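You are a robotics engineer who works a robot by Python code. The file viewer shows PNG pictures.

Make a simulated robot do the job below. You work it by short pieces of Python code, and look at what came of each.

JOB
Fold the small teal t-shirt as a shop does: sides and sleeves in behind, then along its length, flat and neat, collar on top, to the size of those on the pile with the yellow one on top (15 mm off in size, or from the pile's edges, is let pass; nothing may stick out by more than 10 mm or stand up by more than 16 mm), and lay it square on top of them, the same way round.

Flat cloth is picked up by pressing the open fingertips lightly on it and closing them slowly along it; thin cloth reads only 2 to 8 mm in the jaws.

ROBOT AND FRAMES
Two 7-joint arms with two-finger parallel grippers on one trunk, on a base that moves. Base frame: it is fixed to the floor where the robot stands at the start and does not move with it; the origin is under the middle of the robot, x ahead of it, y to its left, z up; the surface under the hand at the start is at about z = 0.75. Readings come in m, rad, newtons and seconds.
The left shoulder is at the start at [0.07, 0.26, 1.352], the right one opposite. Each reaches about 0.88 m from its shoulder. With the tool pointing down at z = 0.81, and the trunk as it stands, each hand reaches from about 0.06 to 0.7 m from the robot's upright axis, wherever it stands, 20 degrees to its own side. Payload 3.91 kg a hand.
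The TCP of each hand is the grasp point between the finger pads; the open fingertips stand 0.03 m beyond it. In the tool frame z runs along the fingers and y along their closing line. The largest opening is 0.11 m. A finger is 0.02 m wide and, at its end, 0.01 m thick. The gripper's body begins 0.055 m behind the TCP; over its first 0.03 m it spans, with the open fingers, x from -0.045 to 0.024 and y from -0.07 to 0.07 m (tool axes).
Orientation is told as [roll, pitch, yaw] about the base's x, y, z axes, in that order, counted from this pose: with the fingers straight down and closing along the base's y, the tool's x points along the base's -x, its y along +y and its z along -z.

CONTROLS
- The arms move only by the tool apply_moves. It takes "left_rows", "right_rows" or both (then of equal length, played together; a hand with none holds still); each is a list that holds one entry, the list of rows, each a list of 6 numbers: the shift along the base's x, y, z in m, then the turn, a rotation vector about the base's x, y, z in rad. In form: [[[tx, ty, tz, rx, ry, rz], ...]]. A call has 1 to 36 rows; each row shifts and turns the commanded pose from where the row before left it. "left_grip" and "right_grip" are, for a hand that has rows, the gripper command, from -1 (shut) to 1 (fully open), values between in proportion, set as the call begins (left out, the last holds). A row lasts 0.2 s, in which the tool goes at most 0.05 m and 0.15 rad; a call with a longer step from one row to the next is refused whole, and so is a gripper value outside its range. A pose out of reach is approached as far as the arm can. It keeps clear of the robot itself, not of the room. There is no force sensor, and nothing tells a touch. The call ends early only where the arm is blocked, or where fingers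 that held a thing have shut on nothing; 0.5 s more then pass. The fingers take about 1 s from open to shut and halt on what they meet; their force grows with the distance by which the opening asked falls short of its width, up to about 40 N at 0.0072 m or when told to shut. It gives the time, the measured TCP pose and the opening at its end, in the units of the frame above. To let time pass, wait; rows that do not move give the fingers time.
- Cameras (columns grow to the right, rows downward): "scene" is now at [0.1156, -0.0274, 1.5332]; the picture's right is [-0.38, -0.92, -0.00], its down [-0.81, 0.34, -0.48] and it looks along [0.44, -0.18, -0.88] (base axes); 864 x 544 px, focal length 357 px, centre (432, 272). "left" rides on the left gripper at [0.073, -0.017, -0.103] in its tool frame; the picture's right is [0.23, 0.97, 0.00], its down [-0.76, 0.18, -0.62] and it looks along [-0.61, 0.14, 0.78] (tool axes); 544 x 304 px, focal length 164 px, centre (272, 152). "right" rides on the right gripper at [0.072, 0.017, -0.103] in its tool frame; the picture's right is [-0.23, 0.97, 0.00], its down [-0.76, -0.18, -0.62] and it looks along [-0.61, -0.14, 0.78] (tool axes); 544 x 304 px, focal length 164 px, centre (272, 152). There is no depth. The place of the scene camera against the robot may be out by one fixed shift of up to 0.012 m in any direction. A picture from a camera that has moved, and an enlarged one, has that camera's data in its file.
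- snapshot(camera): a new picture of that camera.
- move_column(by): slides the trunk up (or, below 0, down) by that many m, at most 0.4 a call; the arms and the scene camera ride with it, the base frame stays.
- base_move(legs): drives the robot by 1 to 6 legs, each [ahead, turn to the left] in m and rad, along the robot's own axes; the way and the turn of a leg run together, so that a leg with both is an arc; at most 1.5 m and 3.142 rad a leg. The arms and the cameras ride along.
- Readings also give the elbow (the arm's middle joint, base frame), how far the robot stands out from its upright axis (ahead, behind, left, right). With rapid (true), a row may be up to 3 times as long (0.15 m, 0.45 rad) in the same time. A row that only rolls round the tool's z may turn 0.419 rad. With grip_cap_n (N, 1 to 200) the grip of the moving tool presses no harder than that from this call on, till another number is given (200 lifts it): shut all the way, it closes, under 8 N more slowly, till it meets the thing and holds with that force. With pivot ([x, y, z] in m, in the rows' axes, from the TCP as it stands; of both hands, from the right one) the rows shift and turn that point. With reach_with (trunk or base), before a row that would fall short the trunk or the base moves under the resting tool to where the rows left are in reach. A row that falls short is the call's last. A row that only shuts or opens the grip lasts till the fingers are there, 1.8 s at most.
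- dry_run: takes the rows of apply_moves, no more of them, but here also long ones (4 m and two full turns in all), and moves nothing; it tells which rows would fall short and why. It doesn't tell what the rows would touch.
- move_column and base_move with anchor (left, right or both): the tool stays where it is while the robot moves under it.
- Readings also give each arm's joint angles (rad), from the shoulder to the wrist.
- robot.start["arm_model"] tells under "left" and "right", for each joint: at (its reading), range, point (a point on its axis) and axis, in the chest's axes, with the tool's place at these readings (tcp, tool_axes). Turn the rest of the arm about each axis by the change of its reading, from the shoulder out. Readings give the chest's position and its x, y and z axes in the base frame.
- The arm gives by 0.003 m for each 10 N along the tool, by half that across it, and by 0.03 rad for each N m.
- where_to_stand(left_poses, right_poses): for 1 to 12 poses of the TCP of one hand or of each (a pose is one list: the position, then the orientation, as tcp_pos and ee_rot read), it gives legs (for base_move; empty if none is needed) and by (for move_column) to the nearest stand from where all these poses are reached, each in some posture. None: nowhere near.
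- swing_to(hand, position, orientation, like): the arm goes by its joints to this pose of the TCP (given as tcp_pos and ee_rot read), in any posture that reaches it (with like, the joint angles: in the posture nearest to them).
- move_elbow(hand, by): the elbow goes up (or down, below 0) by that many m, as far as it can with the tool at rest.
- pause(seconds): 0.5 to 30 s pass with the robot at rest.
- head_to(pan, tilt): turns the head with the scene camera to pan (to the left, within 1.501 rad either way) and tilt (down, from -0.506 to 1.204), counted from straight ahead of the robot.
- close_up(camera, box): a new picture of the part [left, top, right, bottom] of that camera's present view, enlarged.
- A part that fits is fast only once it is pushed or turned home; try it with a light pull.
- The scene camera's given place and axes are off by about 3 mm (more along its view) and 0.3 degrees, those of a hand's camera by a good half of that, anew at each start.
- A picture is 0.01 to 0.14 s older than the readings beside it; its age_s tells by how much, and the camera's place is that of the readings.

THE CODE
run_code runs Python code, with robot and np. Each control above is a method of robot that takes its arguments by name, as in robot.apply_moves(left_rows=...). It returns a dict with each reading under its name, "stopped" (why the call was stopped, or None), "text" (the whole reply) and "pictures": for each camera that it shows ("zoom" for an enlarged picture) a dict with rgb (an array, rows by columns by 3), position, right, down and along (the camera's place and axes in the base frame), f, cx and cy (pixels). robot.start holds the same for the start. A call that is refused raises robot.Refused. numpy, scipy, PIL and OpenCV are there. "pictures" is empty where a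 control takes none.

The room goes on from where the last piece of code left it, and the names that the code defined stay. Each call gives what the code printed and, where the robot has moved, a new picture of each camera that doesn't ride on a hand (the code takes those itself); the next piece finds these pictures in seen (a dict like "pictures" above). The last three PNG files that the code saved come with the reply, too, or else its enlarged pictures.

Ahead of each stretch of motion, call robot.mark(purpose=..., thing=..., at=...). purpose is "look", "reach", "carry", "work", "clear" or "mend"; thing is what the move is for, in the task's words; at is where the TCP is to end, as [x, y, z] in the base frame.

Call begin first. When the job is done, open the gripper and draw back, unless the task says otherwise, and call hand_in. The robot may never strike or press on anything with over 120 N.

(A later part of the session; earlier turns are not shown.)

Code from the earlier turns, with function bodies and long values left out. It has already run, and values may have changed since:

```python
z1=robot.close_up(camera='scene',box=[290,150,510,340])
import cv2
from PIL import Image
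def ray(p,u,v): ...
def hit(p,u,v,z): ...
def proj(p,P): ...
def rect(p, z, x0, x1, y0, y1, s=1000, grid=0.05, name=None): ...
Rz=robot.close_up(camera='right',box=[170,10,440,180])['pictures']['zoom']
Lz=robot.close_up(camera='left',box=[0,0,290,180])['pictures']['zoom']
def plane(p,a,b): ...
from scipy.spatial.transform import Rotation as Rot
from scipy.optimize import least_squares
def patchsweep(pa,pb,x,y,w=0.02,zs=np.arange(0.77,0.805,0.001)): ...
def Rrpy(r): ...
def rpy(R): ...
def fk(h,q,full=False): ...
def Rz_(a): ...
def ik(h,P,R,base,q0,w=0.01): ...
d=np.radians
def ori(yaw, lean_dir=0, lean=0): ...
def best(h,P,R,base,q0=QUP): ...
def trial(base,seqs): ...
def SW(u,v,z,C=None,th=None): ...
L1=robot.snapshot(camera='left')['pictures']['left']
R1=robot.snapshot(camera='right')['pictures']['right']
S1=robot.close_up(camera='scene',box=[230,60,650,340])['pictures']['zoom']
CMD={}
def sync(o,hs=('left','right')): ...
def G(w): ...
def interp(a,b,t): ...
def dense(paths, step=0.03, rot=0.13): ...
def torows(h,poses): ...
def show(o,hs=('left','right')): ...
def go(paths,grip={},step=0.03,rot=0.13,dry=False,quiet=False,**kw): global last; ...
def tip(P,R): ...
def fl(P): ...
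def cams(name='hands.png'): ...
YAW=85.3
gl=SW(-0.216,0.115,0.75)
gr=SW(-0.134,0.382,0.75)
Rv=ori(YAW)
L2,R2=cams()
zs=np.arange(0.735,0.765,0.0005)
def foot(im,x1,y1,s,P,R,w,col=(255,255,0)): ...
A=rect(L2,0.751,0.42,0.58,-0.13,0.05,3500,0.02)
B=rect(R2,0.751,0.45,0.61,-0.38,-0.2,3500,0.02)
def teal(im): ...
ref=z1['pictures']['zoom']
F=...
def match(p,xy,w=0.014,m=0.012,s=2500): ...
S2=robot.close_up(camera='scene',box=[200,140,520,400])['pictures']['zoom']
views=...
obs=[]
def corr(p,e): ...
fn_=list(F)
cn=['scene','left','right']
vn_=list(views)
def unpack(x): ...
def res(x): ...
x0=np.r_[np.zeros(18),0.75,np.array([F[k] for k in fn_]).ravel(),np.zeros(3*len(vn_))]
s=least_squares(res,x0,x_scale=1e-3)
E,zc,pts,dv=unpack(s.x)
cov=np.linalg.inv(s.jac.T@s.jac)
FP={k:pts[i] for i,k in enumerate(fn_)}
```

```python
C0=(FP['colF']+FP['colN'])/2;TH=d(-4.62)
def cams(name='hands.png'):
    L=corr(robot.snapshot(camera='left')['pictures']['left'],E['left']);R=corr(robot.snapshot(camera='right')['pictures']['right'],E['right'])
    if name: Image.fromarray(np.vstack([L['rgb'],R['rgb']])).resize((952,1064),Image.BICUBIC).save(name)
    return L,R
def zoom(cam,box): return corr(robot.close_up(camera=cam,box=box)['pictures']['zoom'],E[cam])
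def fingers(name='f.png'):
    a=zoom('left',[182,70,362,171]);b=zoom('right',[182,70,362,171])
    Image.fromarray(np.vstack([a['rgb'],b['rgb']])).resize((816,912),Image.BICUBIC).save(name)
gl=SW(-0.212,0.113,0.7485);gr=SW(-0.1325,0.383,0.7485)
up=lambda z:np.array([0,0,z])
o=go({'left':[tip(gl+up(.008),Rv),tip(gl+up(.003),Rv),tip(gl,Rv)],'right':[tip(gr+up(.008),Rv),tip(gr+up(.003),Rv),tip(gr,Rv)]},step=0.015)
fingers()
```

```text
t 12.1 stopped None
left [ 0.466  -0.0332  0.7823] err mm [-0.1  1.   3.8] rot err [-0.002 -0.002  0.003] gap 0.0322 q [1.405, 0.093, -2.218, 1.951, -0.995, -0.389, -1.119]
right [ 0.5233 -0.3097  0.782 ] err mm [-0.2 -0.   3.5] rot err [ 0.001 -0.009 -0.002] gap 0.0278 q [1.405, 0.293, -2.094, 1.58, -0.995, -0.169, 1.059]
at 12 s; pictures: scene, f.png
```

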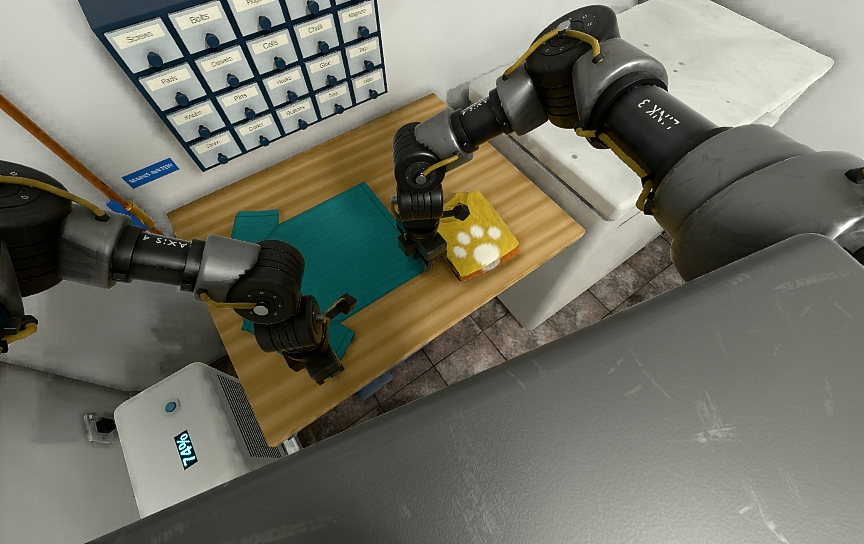

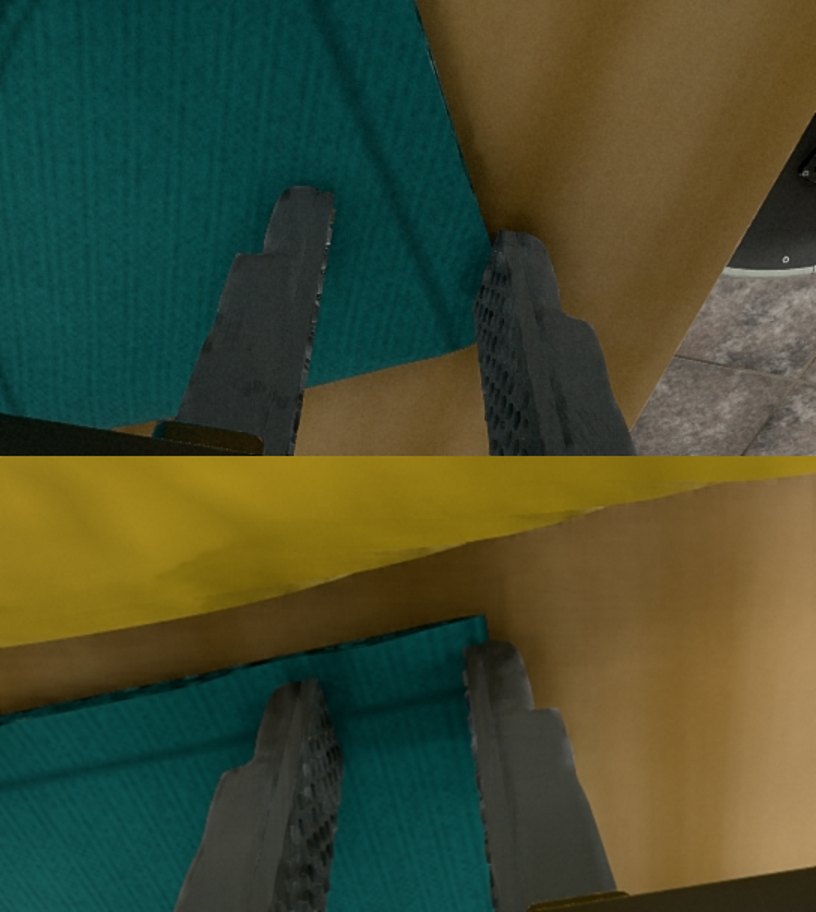

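```python
def hold(hs=('left','right'),dP=np.zeros(3)): return {h:[(CMD[h][0]+dP,CMD[h][1])] for h in hs}
robot.mark(purpose='work',thing='teal t-shirt, pinch near side',at=fl(CMD['left'][0]))
o=go(hold(dP=up(0.003)),grip={'left':0.026,'right':0.023})
o=go(hold(),grip={'left':0.019,'right':0.018})
o=go(hold(),grip={'left':0.013,'right':0.013})
fingers('f1.png')
o=go(hold(),grip={'left':0.0,'right':0.0})
fingers('f2.png')
```

```text
t 12.8 stopped None
left [ 0.4657 -0.0332  0.7825] err mm [-0.4  1.   1. ] rot err [-0.002 -0.002  0.002] gap 0.0244 q [1.407, 0.093, -2.218, 1.958, -0.997, -0.391, -1.114]
right [ 0.5244 -0.3097  0.7821] err mm [ 0.9 -0.   0.6] rot err [-0.003 -0.003 -0.002] gap 0.022 q [1.407, 0.29, -2.094, 1.576, -1.004, -0.162, 1.063]
t 13.6 stopped None
left [ 0.4656 -0.0332  0.7826] err mm [-0.5  1.   1.1] rot err [-0.004 -0.002  0.002] gap 0.0178 q [1.407, 0.093, -2.218, 1.958, -0.997, -0.393, -1.114]
right [ 0.5235 -0.3096  0.7822] err mm [-0.   0.1  0.7] rot err [-0.004 -0.007 -0.002] gap 0.0173 q [1.407, 0.291, -2.094, 1.585, -1.002, -0.171, 1.066]
t 14.4 stopped None
left [ 0.4653 -0.0332  0.7826] err mm [-0.8  1.   1.1] rot err [-0.004 -0.002  0.002] gap 0.0122 q [1.407, 0.093, -2.218, 1.958, -0.997, -0.393, -1.112]
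right [ 0.5235 -0.3091  0.7823] err mm [-0.   0.6  0.8] rot err [-0.    -0.005 -0.002] gap 0.0117 q [1.407, 0.293, -2.093, 1.583, -1.0, -0.168, 1.065]
t 19.6 stopped None
left [ 0.4659 -0.0337  0.7827] err mm [-0.2  0.5  1.2] rot err [-0.002  0.     0.002] gap 0.0036 q [1.407, 0.091, -2.217, 1.957, -0.997, -0.389, -1.114]
right [ 0.5236 -0.3093  0.7824] err mm [0.1 0.4 0.9] rot err [ 0.004 -0.002  0.   ] gap 0.0039 q [1.407, 0.295, -2.093, 1.581, -1.0, -0.161, 1.059]
at 20 s; pictures: scene, f1.png, f2.png
```

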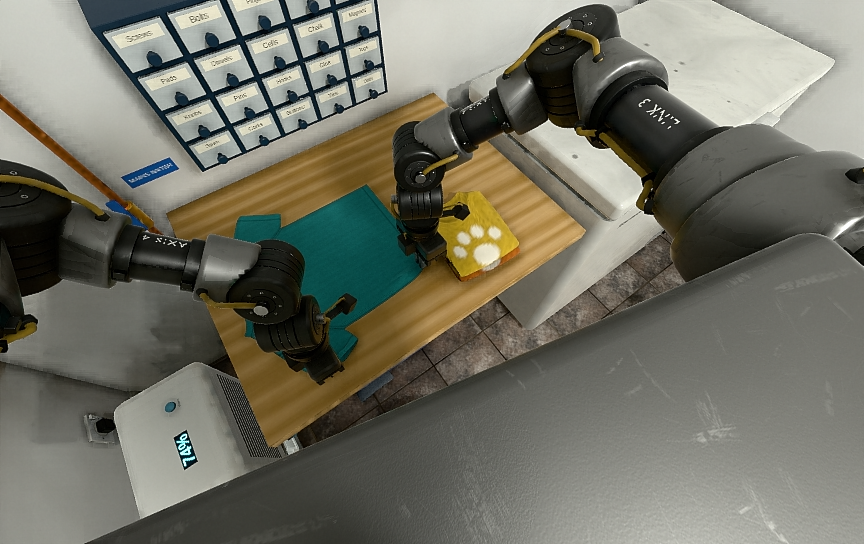

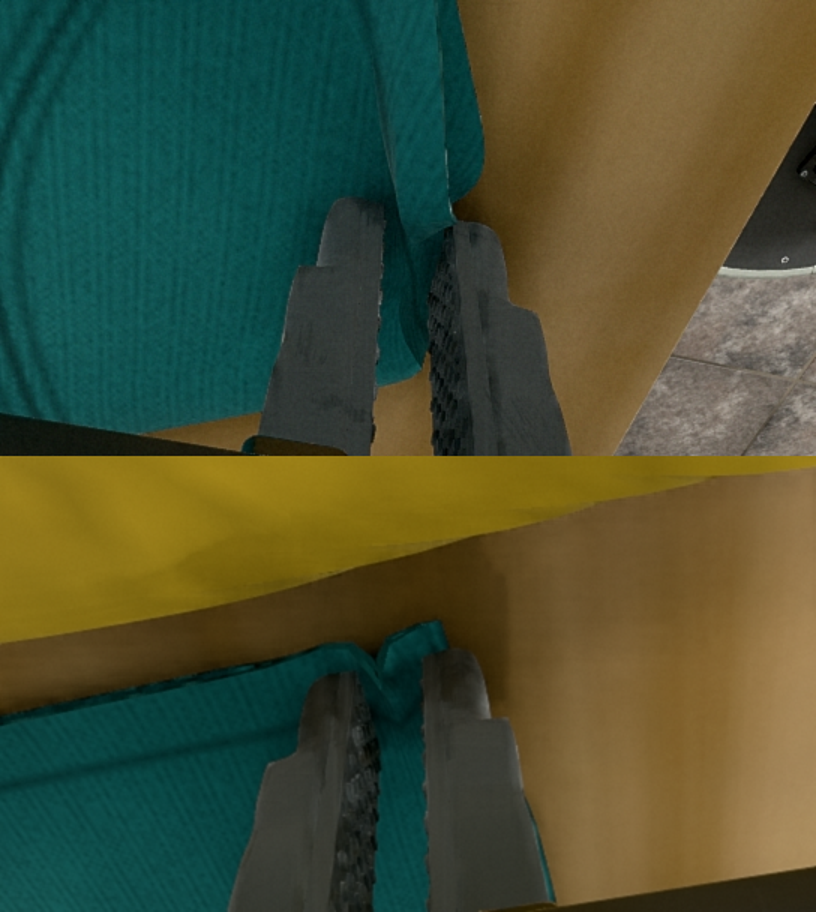

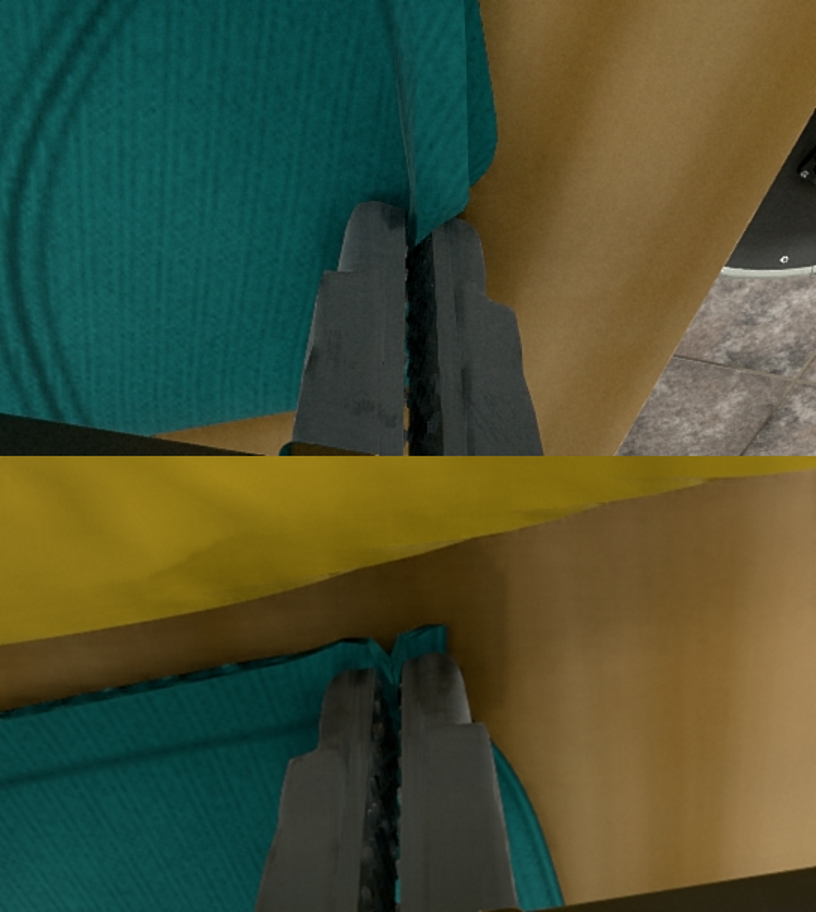

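```python
U=np.array([np.cos(TH),np.sin(TH),0]);V=np.array([np.sin(TH),-np.cos(TH),0])
dv_=-0.122*U-0.008*V
pl,pr=CMD['left'][0],CMD['right'][0]
steps=[(0.03,0.006),(0.15,0.012),(0.33,0.014),(0.52,0.014),(0.70,0.014),(0.86,0.014),(0.96,0.014),(1,0.014)]
paths={'left':[(pl+dv_*t+up(z),Rv) for t,z in steps],'right':[(pr+dv_*t+up(z),Rv) for t,z in steps]}
go(paths,dry=True)
robot.mark(purpose='work',thing='teal t-shirt, draw clear of the cabinet',at=fl(paths['left'][-1][0]))
o=go(paths)
L3,R3=cams()
def scene(z=0.752,box=[170,130,560,420],name='a.png',ext=(0.3,0.85,-0.56,0.14),s=1500):
    S=zoom('scene',box);rect(S,z,*ext,s,name=name);return S
S3=scene()
```

```text
8 rows; every row is in reach
t 21.6 stopped None
left [ 0.3452 -0.0163  0.7951] err mm [ 0.1  0.1 -0.4] rot err [-0.002  0.002  0.002] gap 0.0035 q [1.328, -0.154, -2.267, 2.222, -1.162, -0.581, -0.579]
right [ 0.4022 -0.2922  0.7947] err mm [-0.4 -0.3 -0.8] rot err [-0.002  0.003 -0.002] gap 0.0038 q [1.386, 0.38, -2.126, 2.046, -1.075, -0.426, 1.386]
at 22 s; pictures: scene, hands.png, a.png
```

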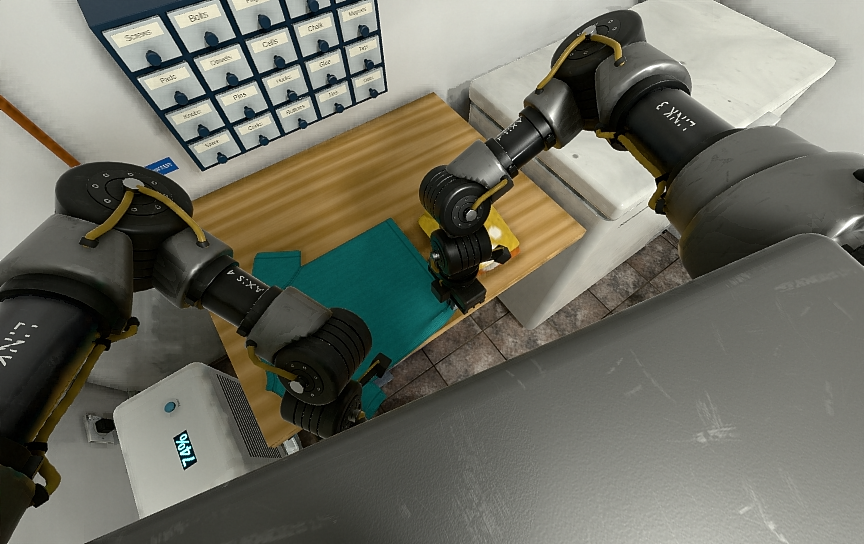

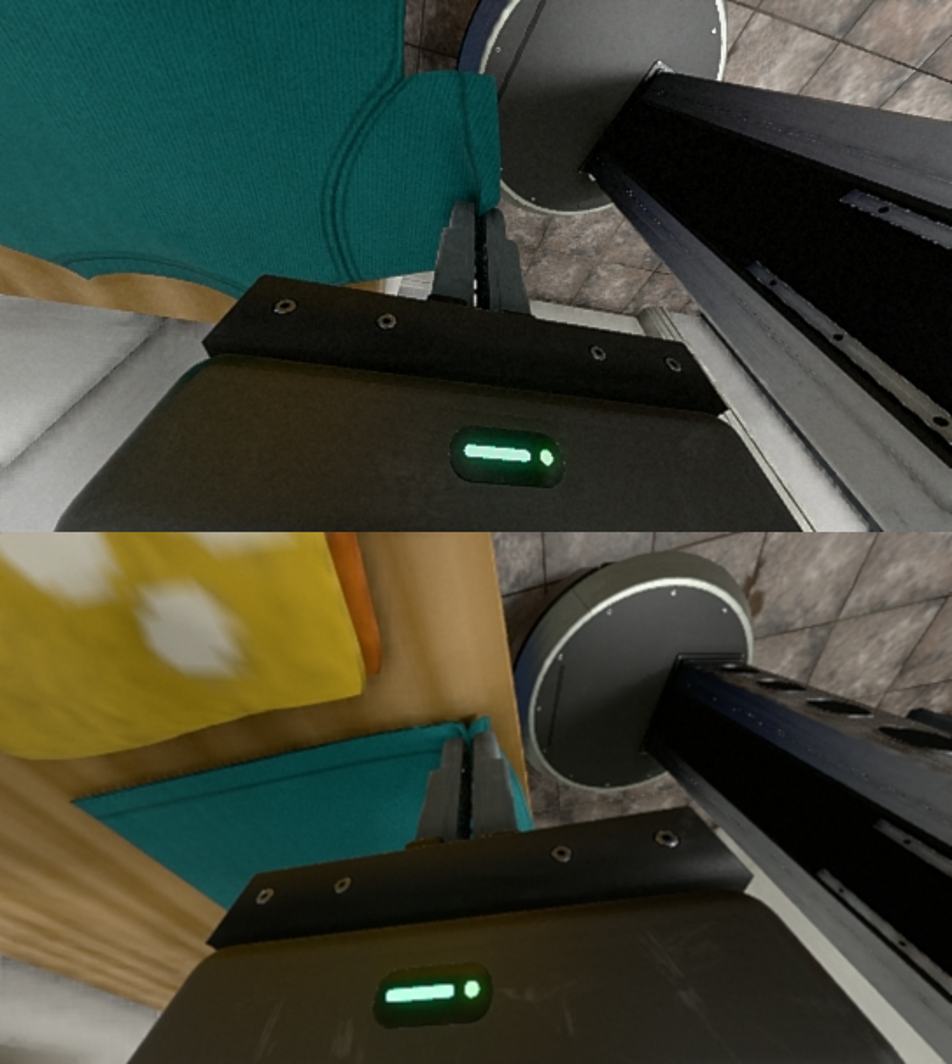

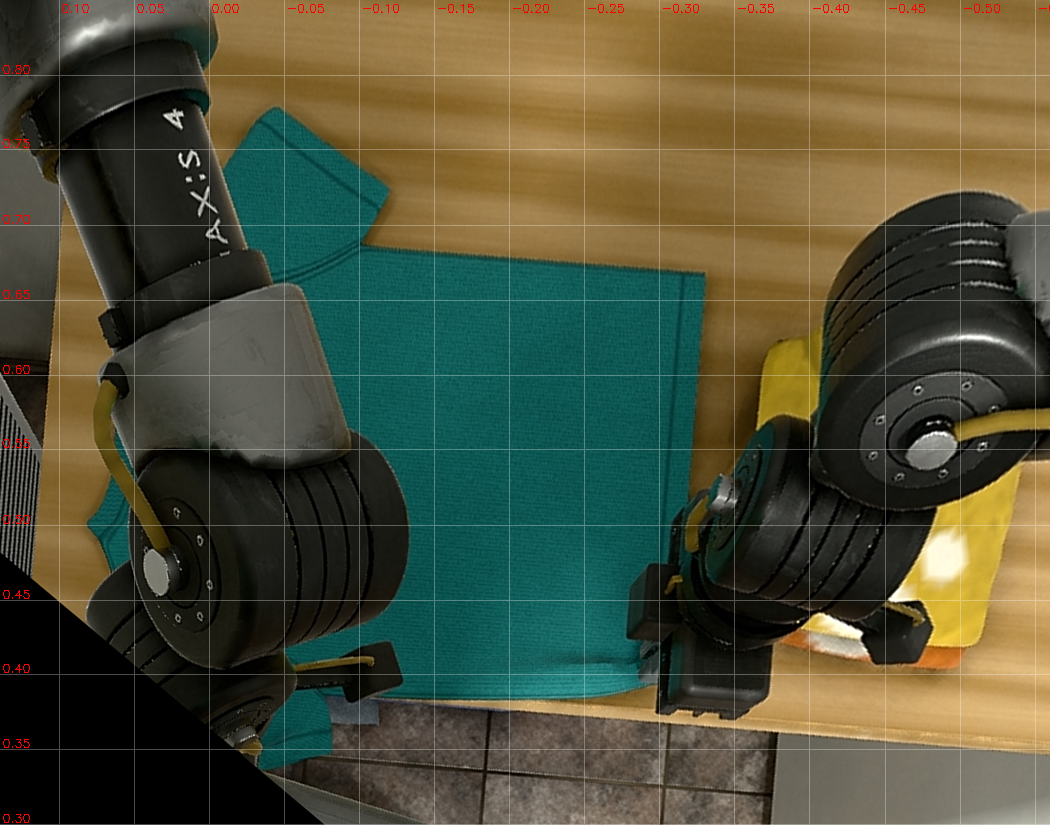

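```python
C0=np.array([0.550,0.079])
def uv(P):
    q=np.asarray(P)[:2]-C0;return np.array([q@U[:2],q@V[:2]]).round(4)
print(uv(CMD['left'][0]),uv(CMD['right'][0]))
UA=np.degrees(TH)
def arc(u0,u1,v,z0,z1,hgt,lean,ts,yaw=None,l0=0):
    out=[];sg=np.sign(u1-u0)
    for t in ts:
        a=np.pi*t;s=(1-np.cos(a))/2
        P=SW(u0+(u1-u0)*s,v,z0+(z1-z0)*s+hgt*np.sin(a))
        R=ori(YAW if yaw is None else yaw,UA if sg>0 else UA+180,l0+(lean-l0)*np.clip((t-0.2)/0.65,0,1))
        out.append(tip(P,R))
    return out
ts=np.linspace(0,1,17)[1:]
pl=arc(-0.1964,0.029,0.1115,0.7655,0.770,0.088,30,ts)
pr=arc(-0.1174,-0.049,0.382,0.7655,0.767,0.020,30,ts)
paths={'left':pl,'right':pr}
go(paths,dry=True,step=0.04)
robot.mark(purpose='work',thing='teal t-shirt, fold near side in',at=fl(pl[-1][0]))
o=go(paths,step=0.04)
L4,R4=cams();S4=scene()
```

```text
[-0.1966  0.1116] [-0.1171  0.3816]
16 rows; every row is in reach
t 25.4 stopped None
left [ 0.5849 -0.0347  0.7953] err mm [ 0.   1.  -0.7] rot err [0.001 0.001 0.   ] gap 0.0035 q [1.442, 0.127, -2.241, 1.23, -0.983, 0.606, -1.777]
right [ 0.4848 -0.2989  0.7918] err mm [-0.5  0.1 -1.2] rot err [-0.004  0.001  0.001] gap 0.0035 q [1.407, 0.087, -2.199, 1.216, -1.237, 0.476, 0.892]
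at 25 s; pictures: scene, hands.png, a.png
```

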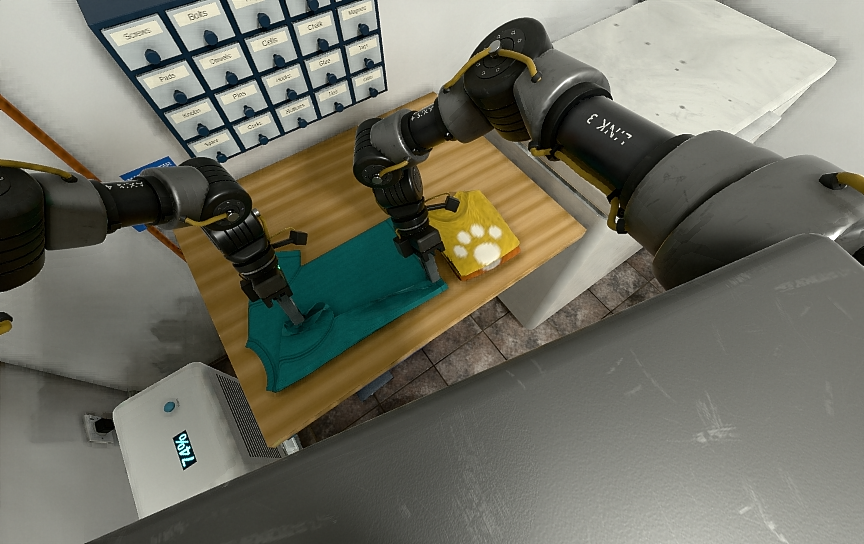

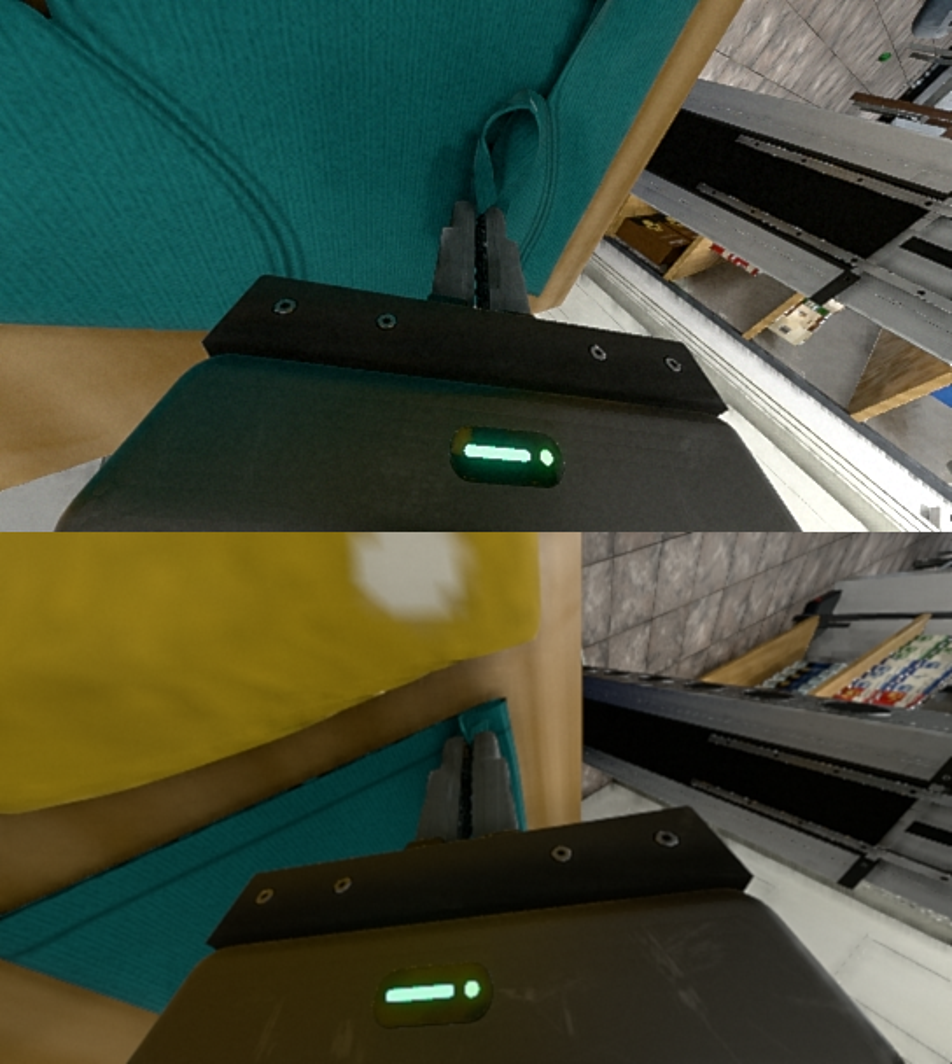

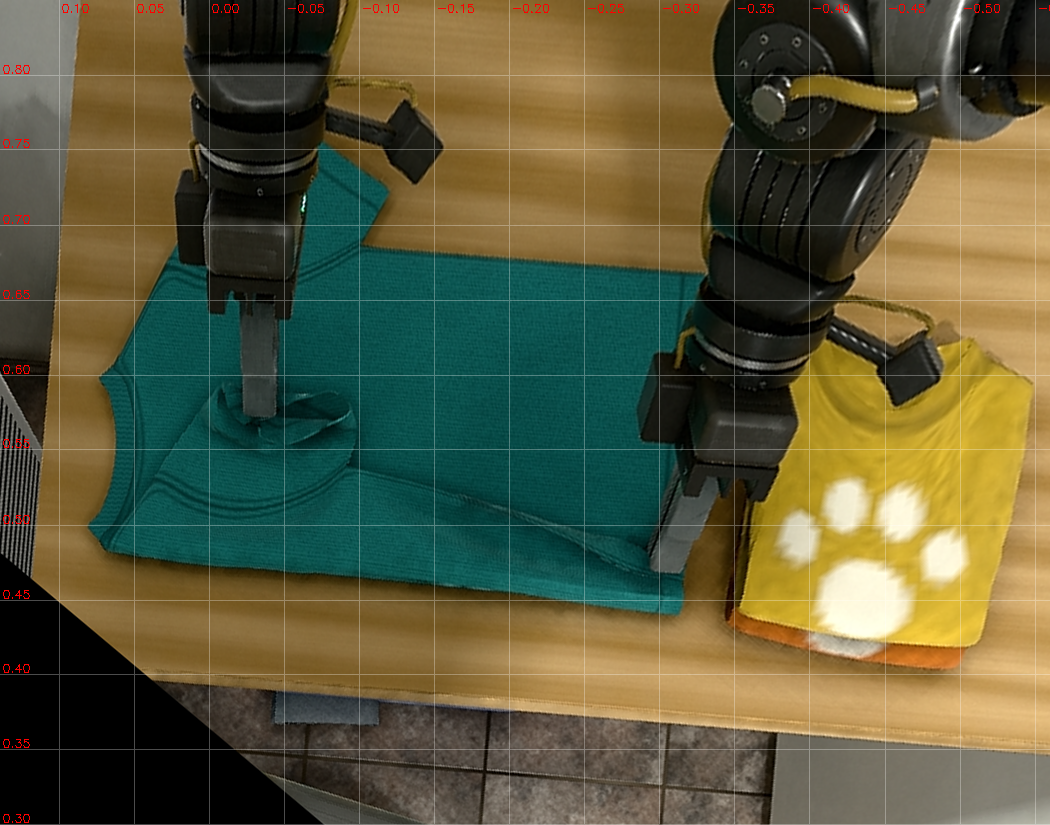

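```python
R30=ori(YAW,UA,30)
pl=[tip(SW(0.021,0.1125,0.780),R30),tip(SW(0.010,0.1135,0.780),R30),tip(SW(0.005,0.114,0.772),R30),tip(SW(0.005,0.114,0.765),R30)]
pr=[tip(SW(-0.049,0.382,z),R30) for z in (0.767,0.766,0.765,0.764)]
o=go({'left':pl,'right':pr})
S5=scene(box=[220,200,480,410],ext=(0.38,0.72,-0.36,0.12),s=2200)
a=zoom('scene',[230,270,370,400]);b=zoom('scene',[360,240,470,320])
Image.fromarray(a['rgb']).save('b.png');Image.fromarray(b['rgb']).save('c.png')
```

```text
t 26.6 stopped None
left [ 0.5614 -0.0357  0.7899] err mm [ 0.6  0.5 -1.1] rot err [0.003 0.    0.   ] gap 0.0035 q [1.424, 0.148, -2.208, 1.319, -0.974, 0.531, -1.719]
right [ 0.4856 -0.2988  0.7888] err mm [ 0.3  0.2 -1.2] rot err [-0.004  0.001  0.   ] gap 0.0036 q [1.401, 0.082, -2.203, 1.203, -1.234, 0.478, 0.887]
at 27 s; pictures: scene, a.png, b.png, c.png
```

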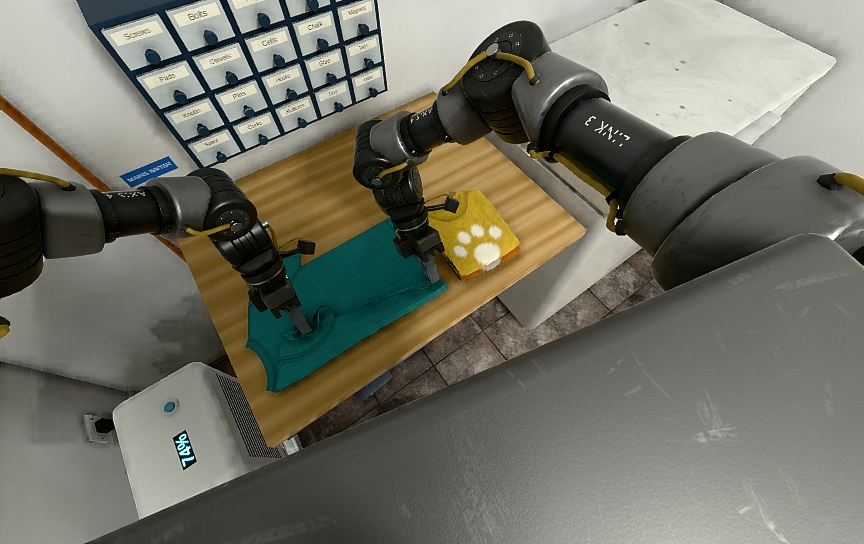

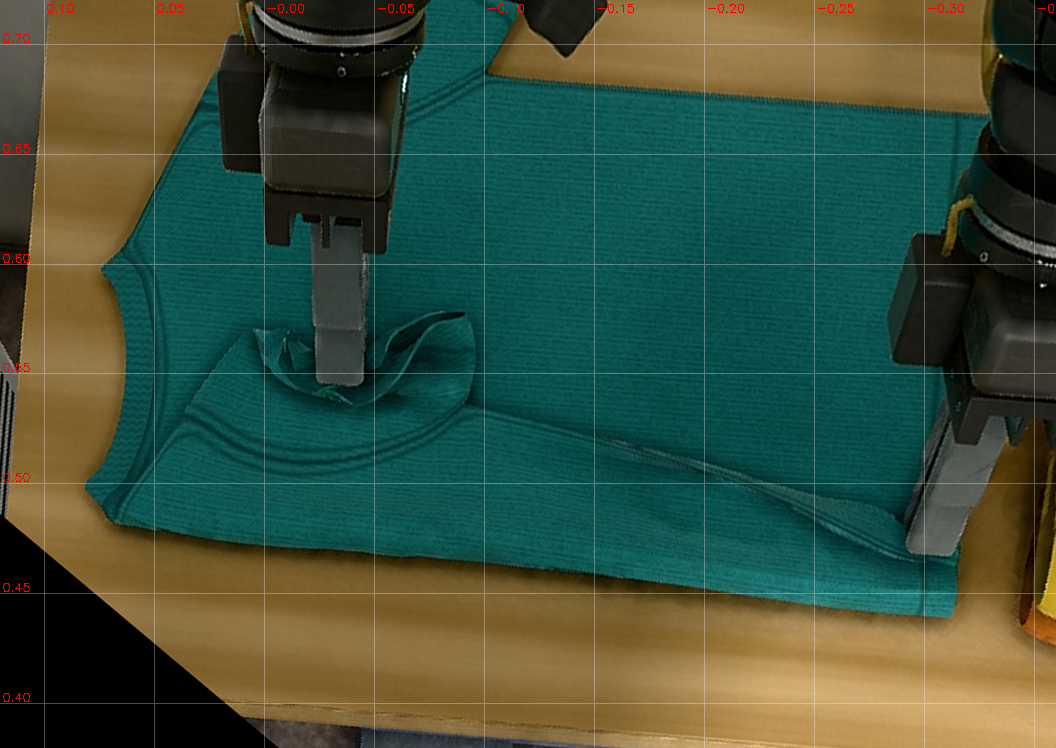

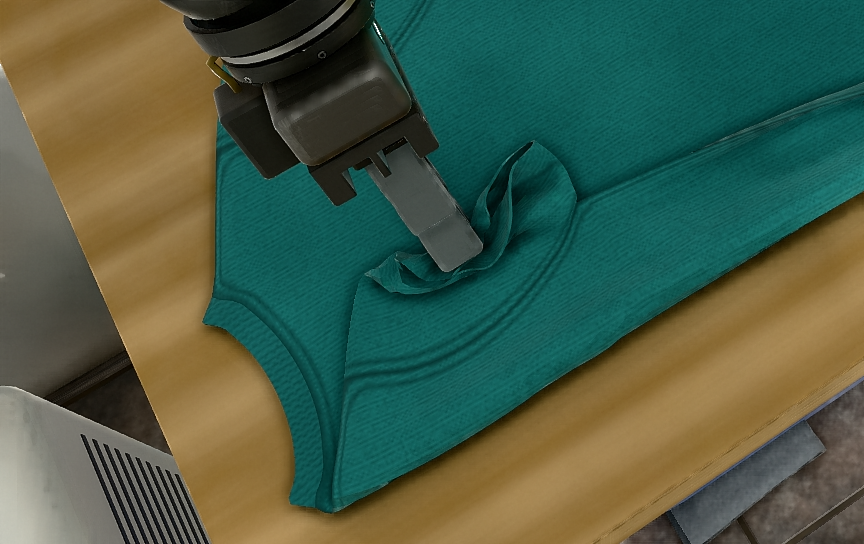

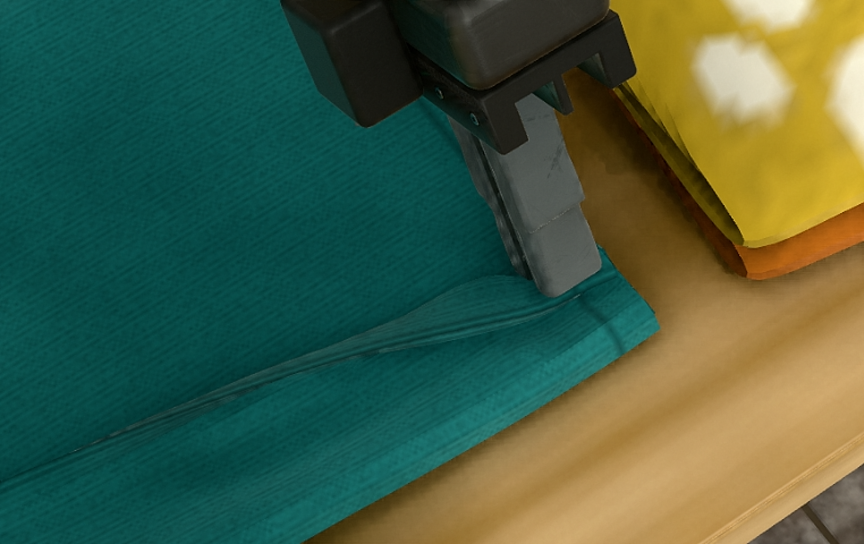

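```python
def pts(lst,v,dirn=0,z0=0.752,yaw=None):
    return [tip(SW(u,v,z0+h),ori(YAW if yaw is None else yaw,UA+dirn,l)) for u,h,l in lst]
pl=pts([(0.0,0.035,28),(-0.012,0.062,22),(-0.035,0.09,15),(-0.065,0.108,8),(-0.095,0.108,2),(-0.118,0.094,0),(-0.122,0.088,0)],0.1115)
robot.mark(purpose='mend',thing='teal t-shirt, re-lay near sleeve',at=fl(SW(0.024,0.1115,0.79)))
o=go({'left':pl},step=0.04)
S5=scene(box=[220,200,480,410],ext=(0.38,0.72,-0.36,0.12),s=2200)
L5,R5=cams()
```

```text
t 28.5 stopped None
left [ 0.4197 -0.0216  0.8687] err mm [ 0.3  0.7 -1.3] rot err [0.    0.003 0.   ] gap 0.0034 q [1.566, 0.026, -2.114, 2.29, -1.145, -0.349, -0.731]
right [ 0.4857 -0.2986  0.7888] err mm [ 0.4  0.4 -1.2] rot err [-0.004  0.001  0.002] gap 0.0035 q [1.401, 0.082, -2.203, 1.203, -1.234, 0.478, 0.887]
at 29 s; pictures: scene, a.png, hands.png
```

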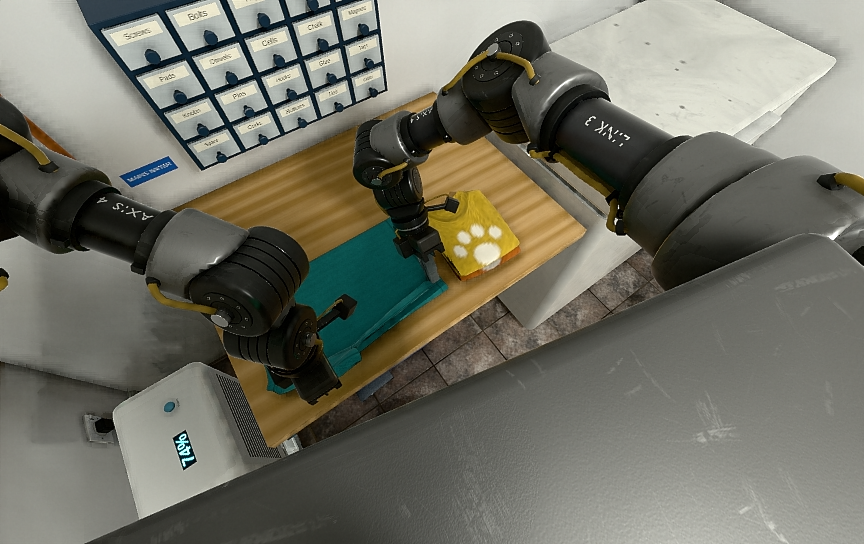

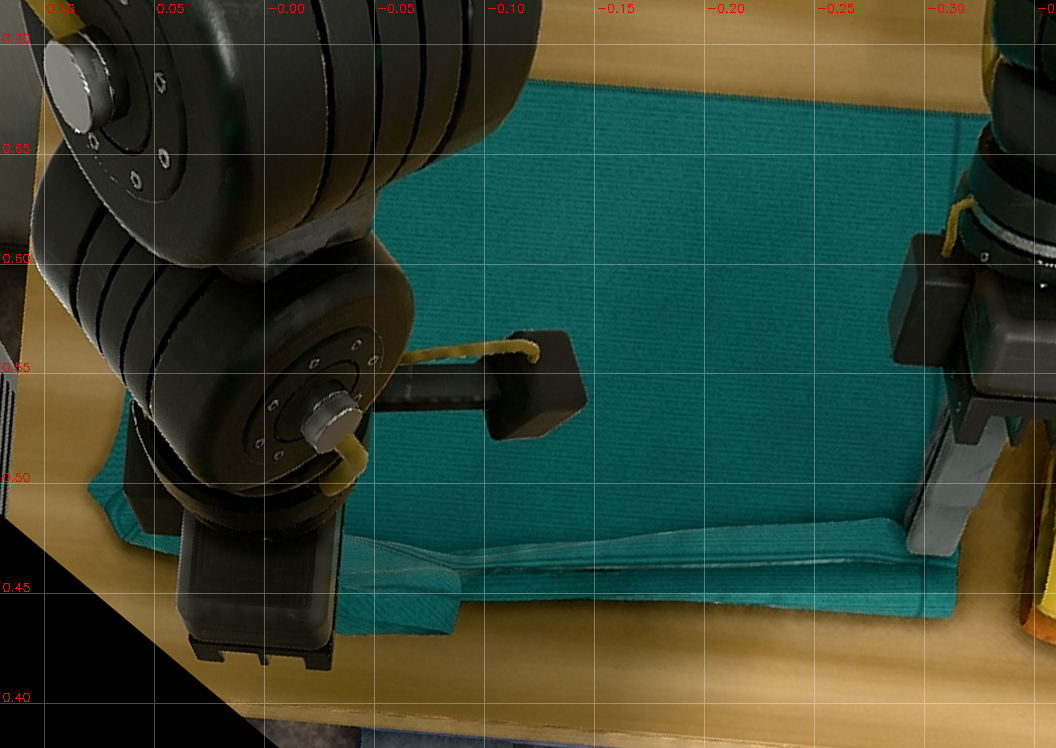

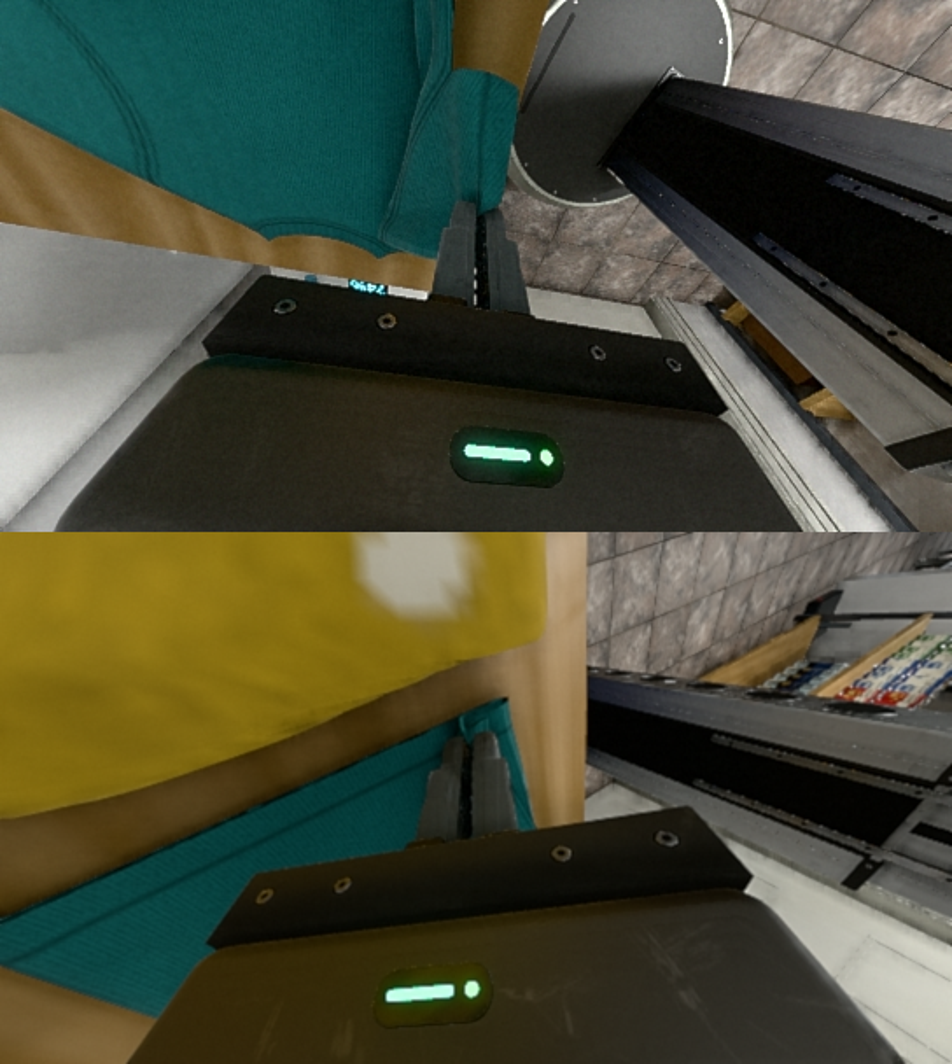

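```python
pl=pts([(-0.11,0.088,3),(-0.092,0.086,8),(-0.072,0.077,14),(-0.052,0.062,20),(-0.033,0.046,26),(-0.015,0.032,30),(0.0,0.022,30),(0.010,0.017,30),(0.016,0.015,30)],0.108)
robot.mark(purpose='work',thing='teal t-shirt, fold near sleeve in',at=fl(pl[-1][0]))
o=go({'left':pl},step=0.04)
S5=scene(box=[220,200,480,410],ext=(0.38,0.72,-0.36,0.12),s=2200)
a=zoom('scene',[230,270,370,400]);Image.fromarray(a['rgb']).save('b.png')
```

```text
t 31.5 stopped None
left [ 0.5719 -0.0306  0.792 ] err mm [-0.3  0.5 -1. ] rot err [-0.001  0.001  0.   ] gap 0.0034 q [1.426, 0.154, -2.217, 1.286, -0.981, 0.552, -1.754]
right [ 0.4855 -0.2987  0.7888] err mm [ 0.2  0.3 -1.2] rot err [-0.004  0.001  0.002] gap 0.0036 q [1.398, 0.079, -2.206, 1.196, -1.232, 0.478, 0.883]
at 32 s; pictures: scene, a.png, b.png
```

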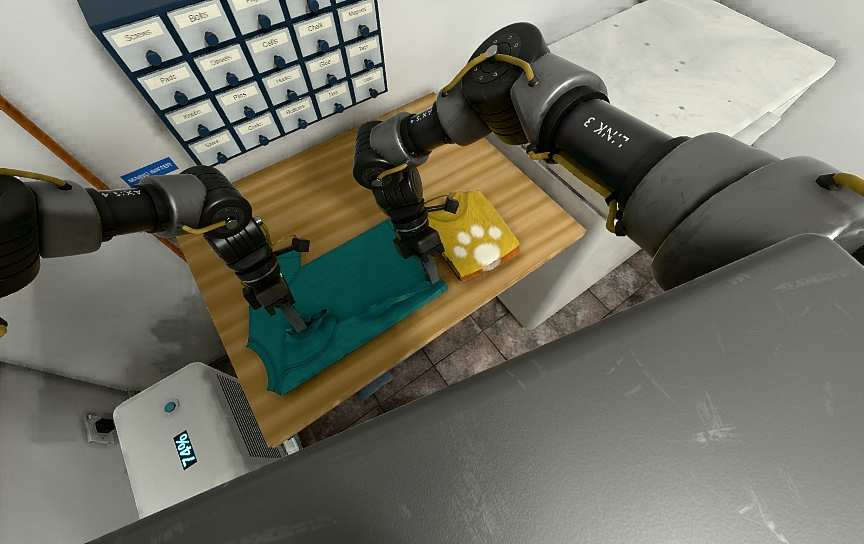

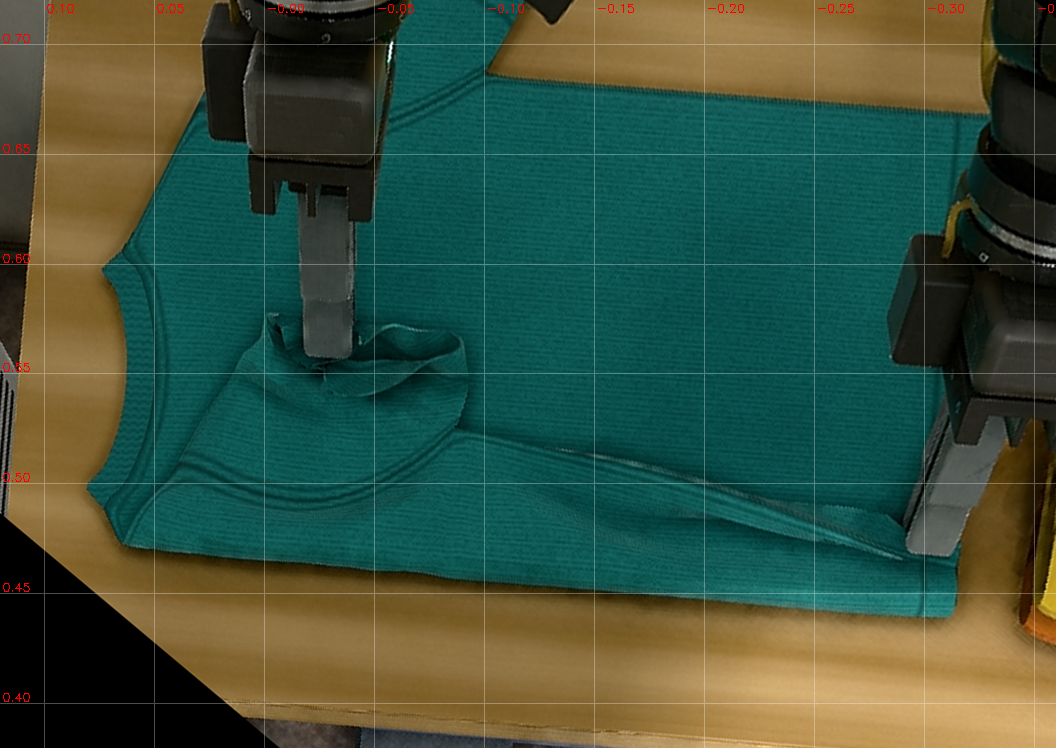

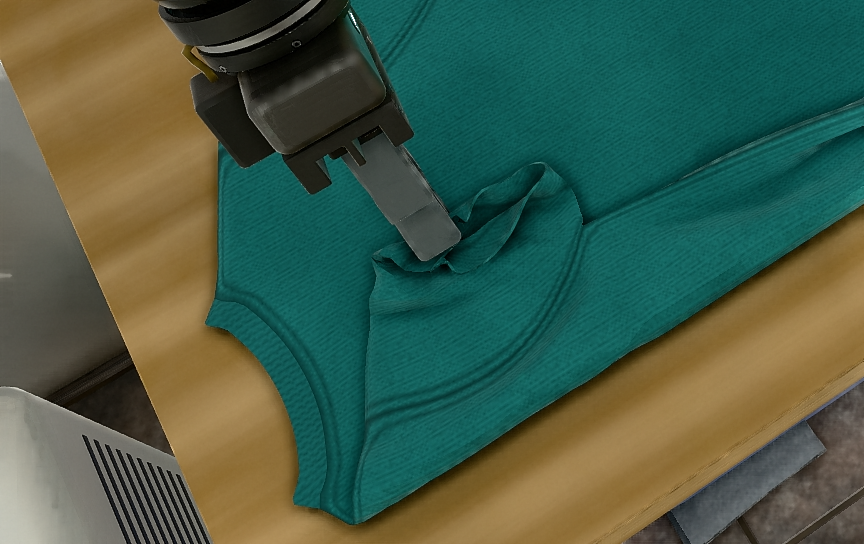

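```python
pl=pts([(0.016,0.019,30),(0.020,0.020,30),(0.034,0.020,27),(0.052,0.020,22),(0.072,0.024,15)],0.108)
pr=pts([(-0.050,0.016,30),(-0.048,0.018,30),(-0.036,0.018,27),(-0.018,0.018,22),(0.004,0.022,15)],0.382)
robot.mark(purpose='clear',thing='teal t-shirt, near side',at=fl(pl[-1][0]))
o=go({'left':pl,'right':pr},grip={'left':0.028,'right':0.026},step=0.04)
S5=scene(box=[220,200,480,410],ext=(0.38,0.72,-0.36,0.12),s=2200)
a=zoom('scene',[230,270,370,400]);b=zoom('scene',[360,240,470,320])
Image.fromarray(a['rgb']).save('b.png');Image.fromarray(b['rgb']).save('c.png')
```

```text
t 33.3 stopped None
left [ 0.6213 -0.0353  0.8048] err mm [ 0.5 -0.2 -0.2] rot err [-0.003  0.002 -0.002] gap 0.0283 q [1.496, 0.182, -2.21, 1.365, -0.949, 0.314, -1.702]
right [ 0.5309 -0.3027  0.8022] err mm [-0.1  0.  -0.8] rot err [-0.003  0.     0.001] gap 0.0256 q [1.454, 0.157, -2.131, 1.332, -1.133, 0.23, 0.974]
at 33 s; pictures: scene, a.png, b.png, c.png
```

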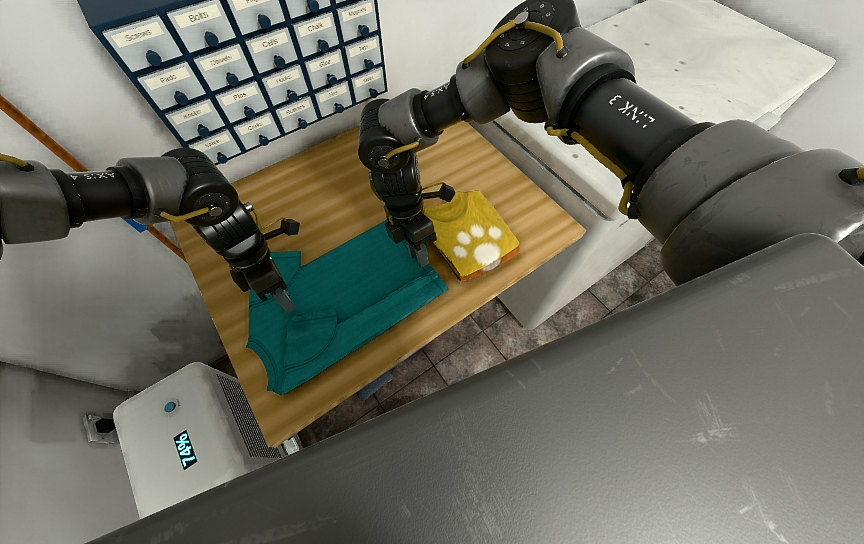

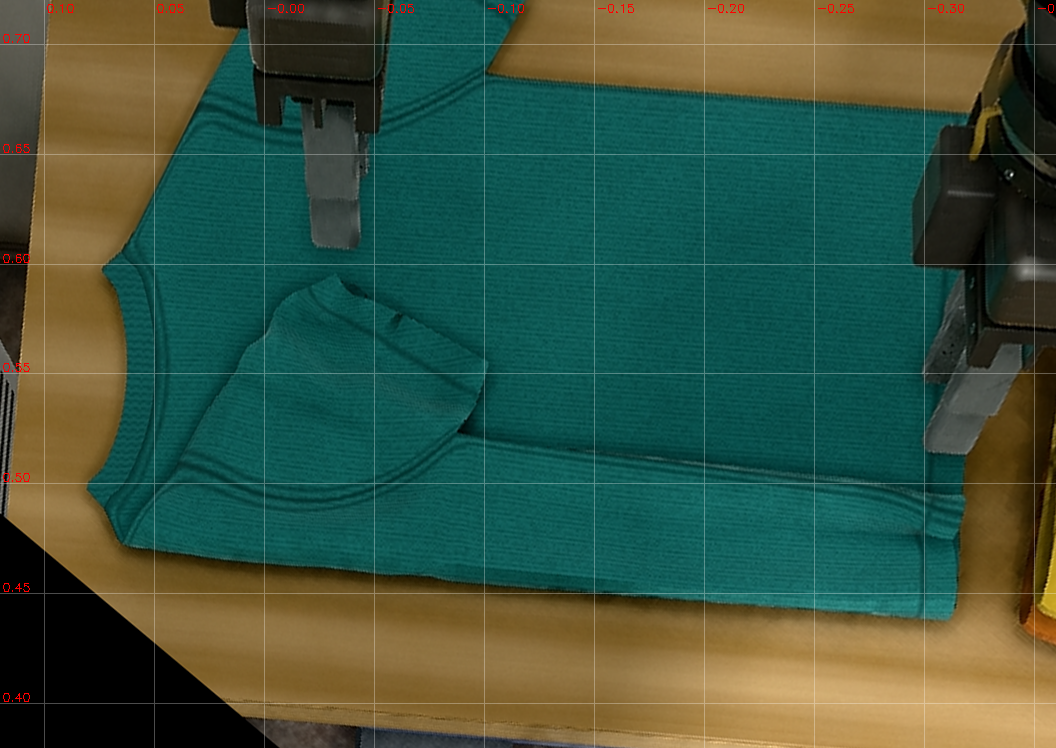

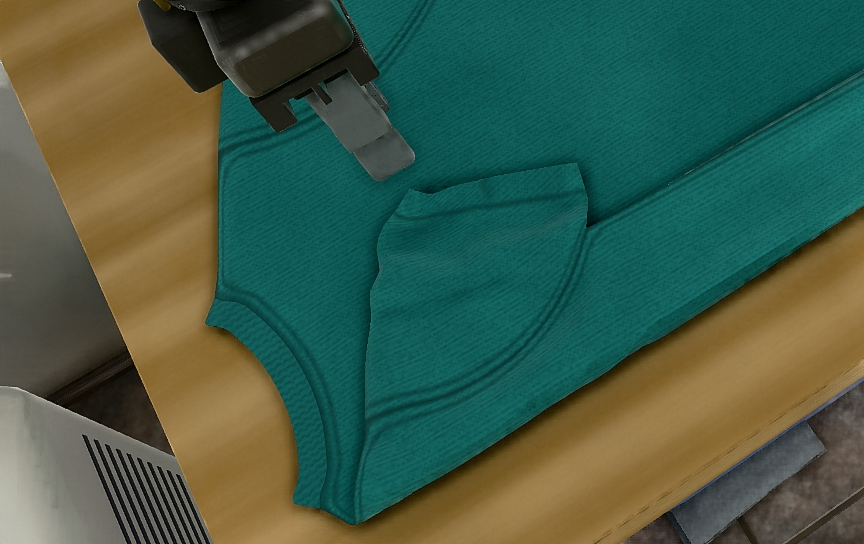

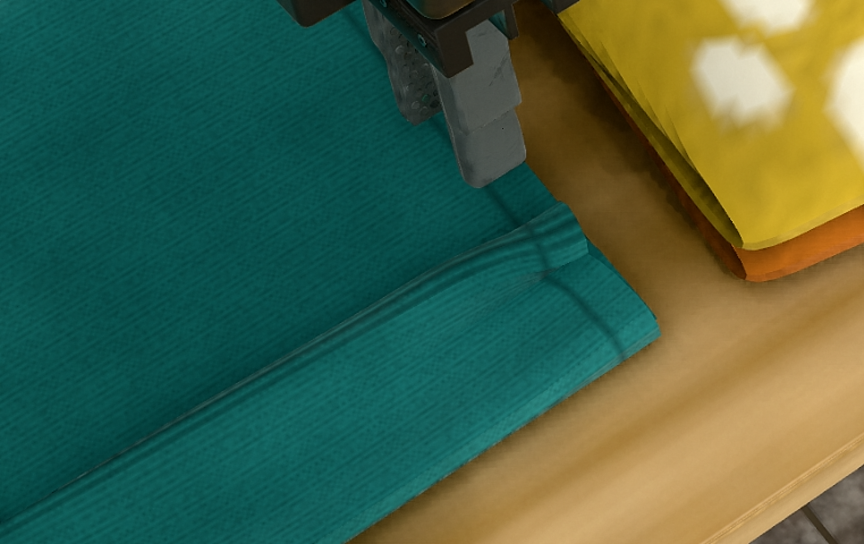

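```python
a=zoom('right',[250,70,400,160]);b=zoom('left',[230,30,430,160])
Image.fromarray(np.vstack([a['rgb'],b['rgb']])).resize((952,1064),Image.BICUBIC).save('b.png')
c=zoom('scene',[415,268,465,302]);Image.fromarray(c['rgb']).save('c.png')
L6,R6=cams()
```

```text
at 33 s; pictures: b.png, c.png, hands.png
```

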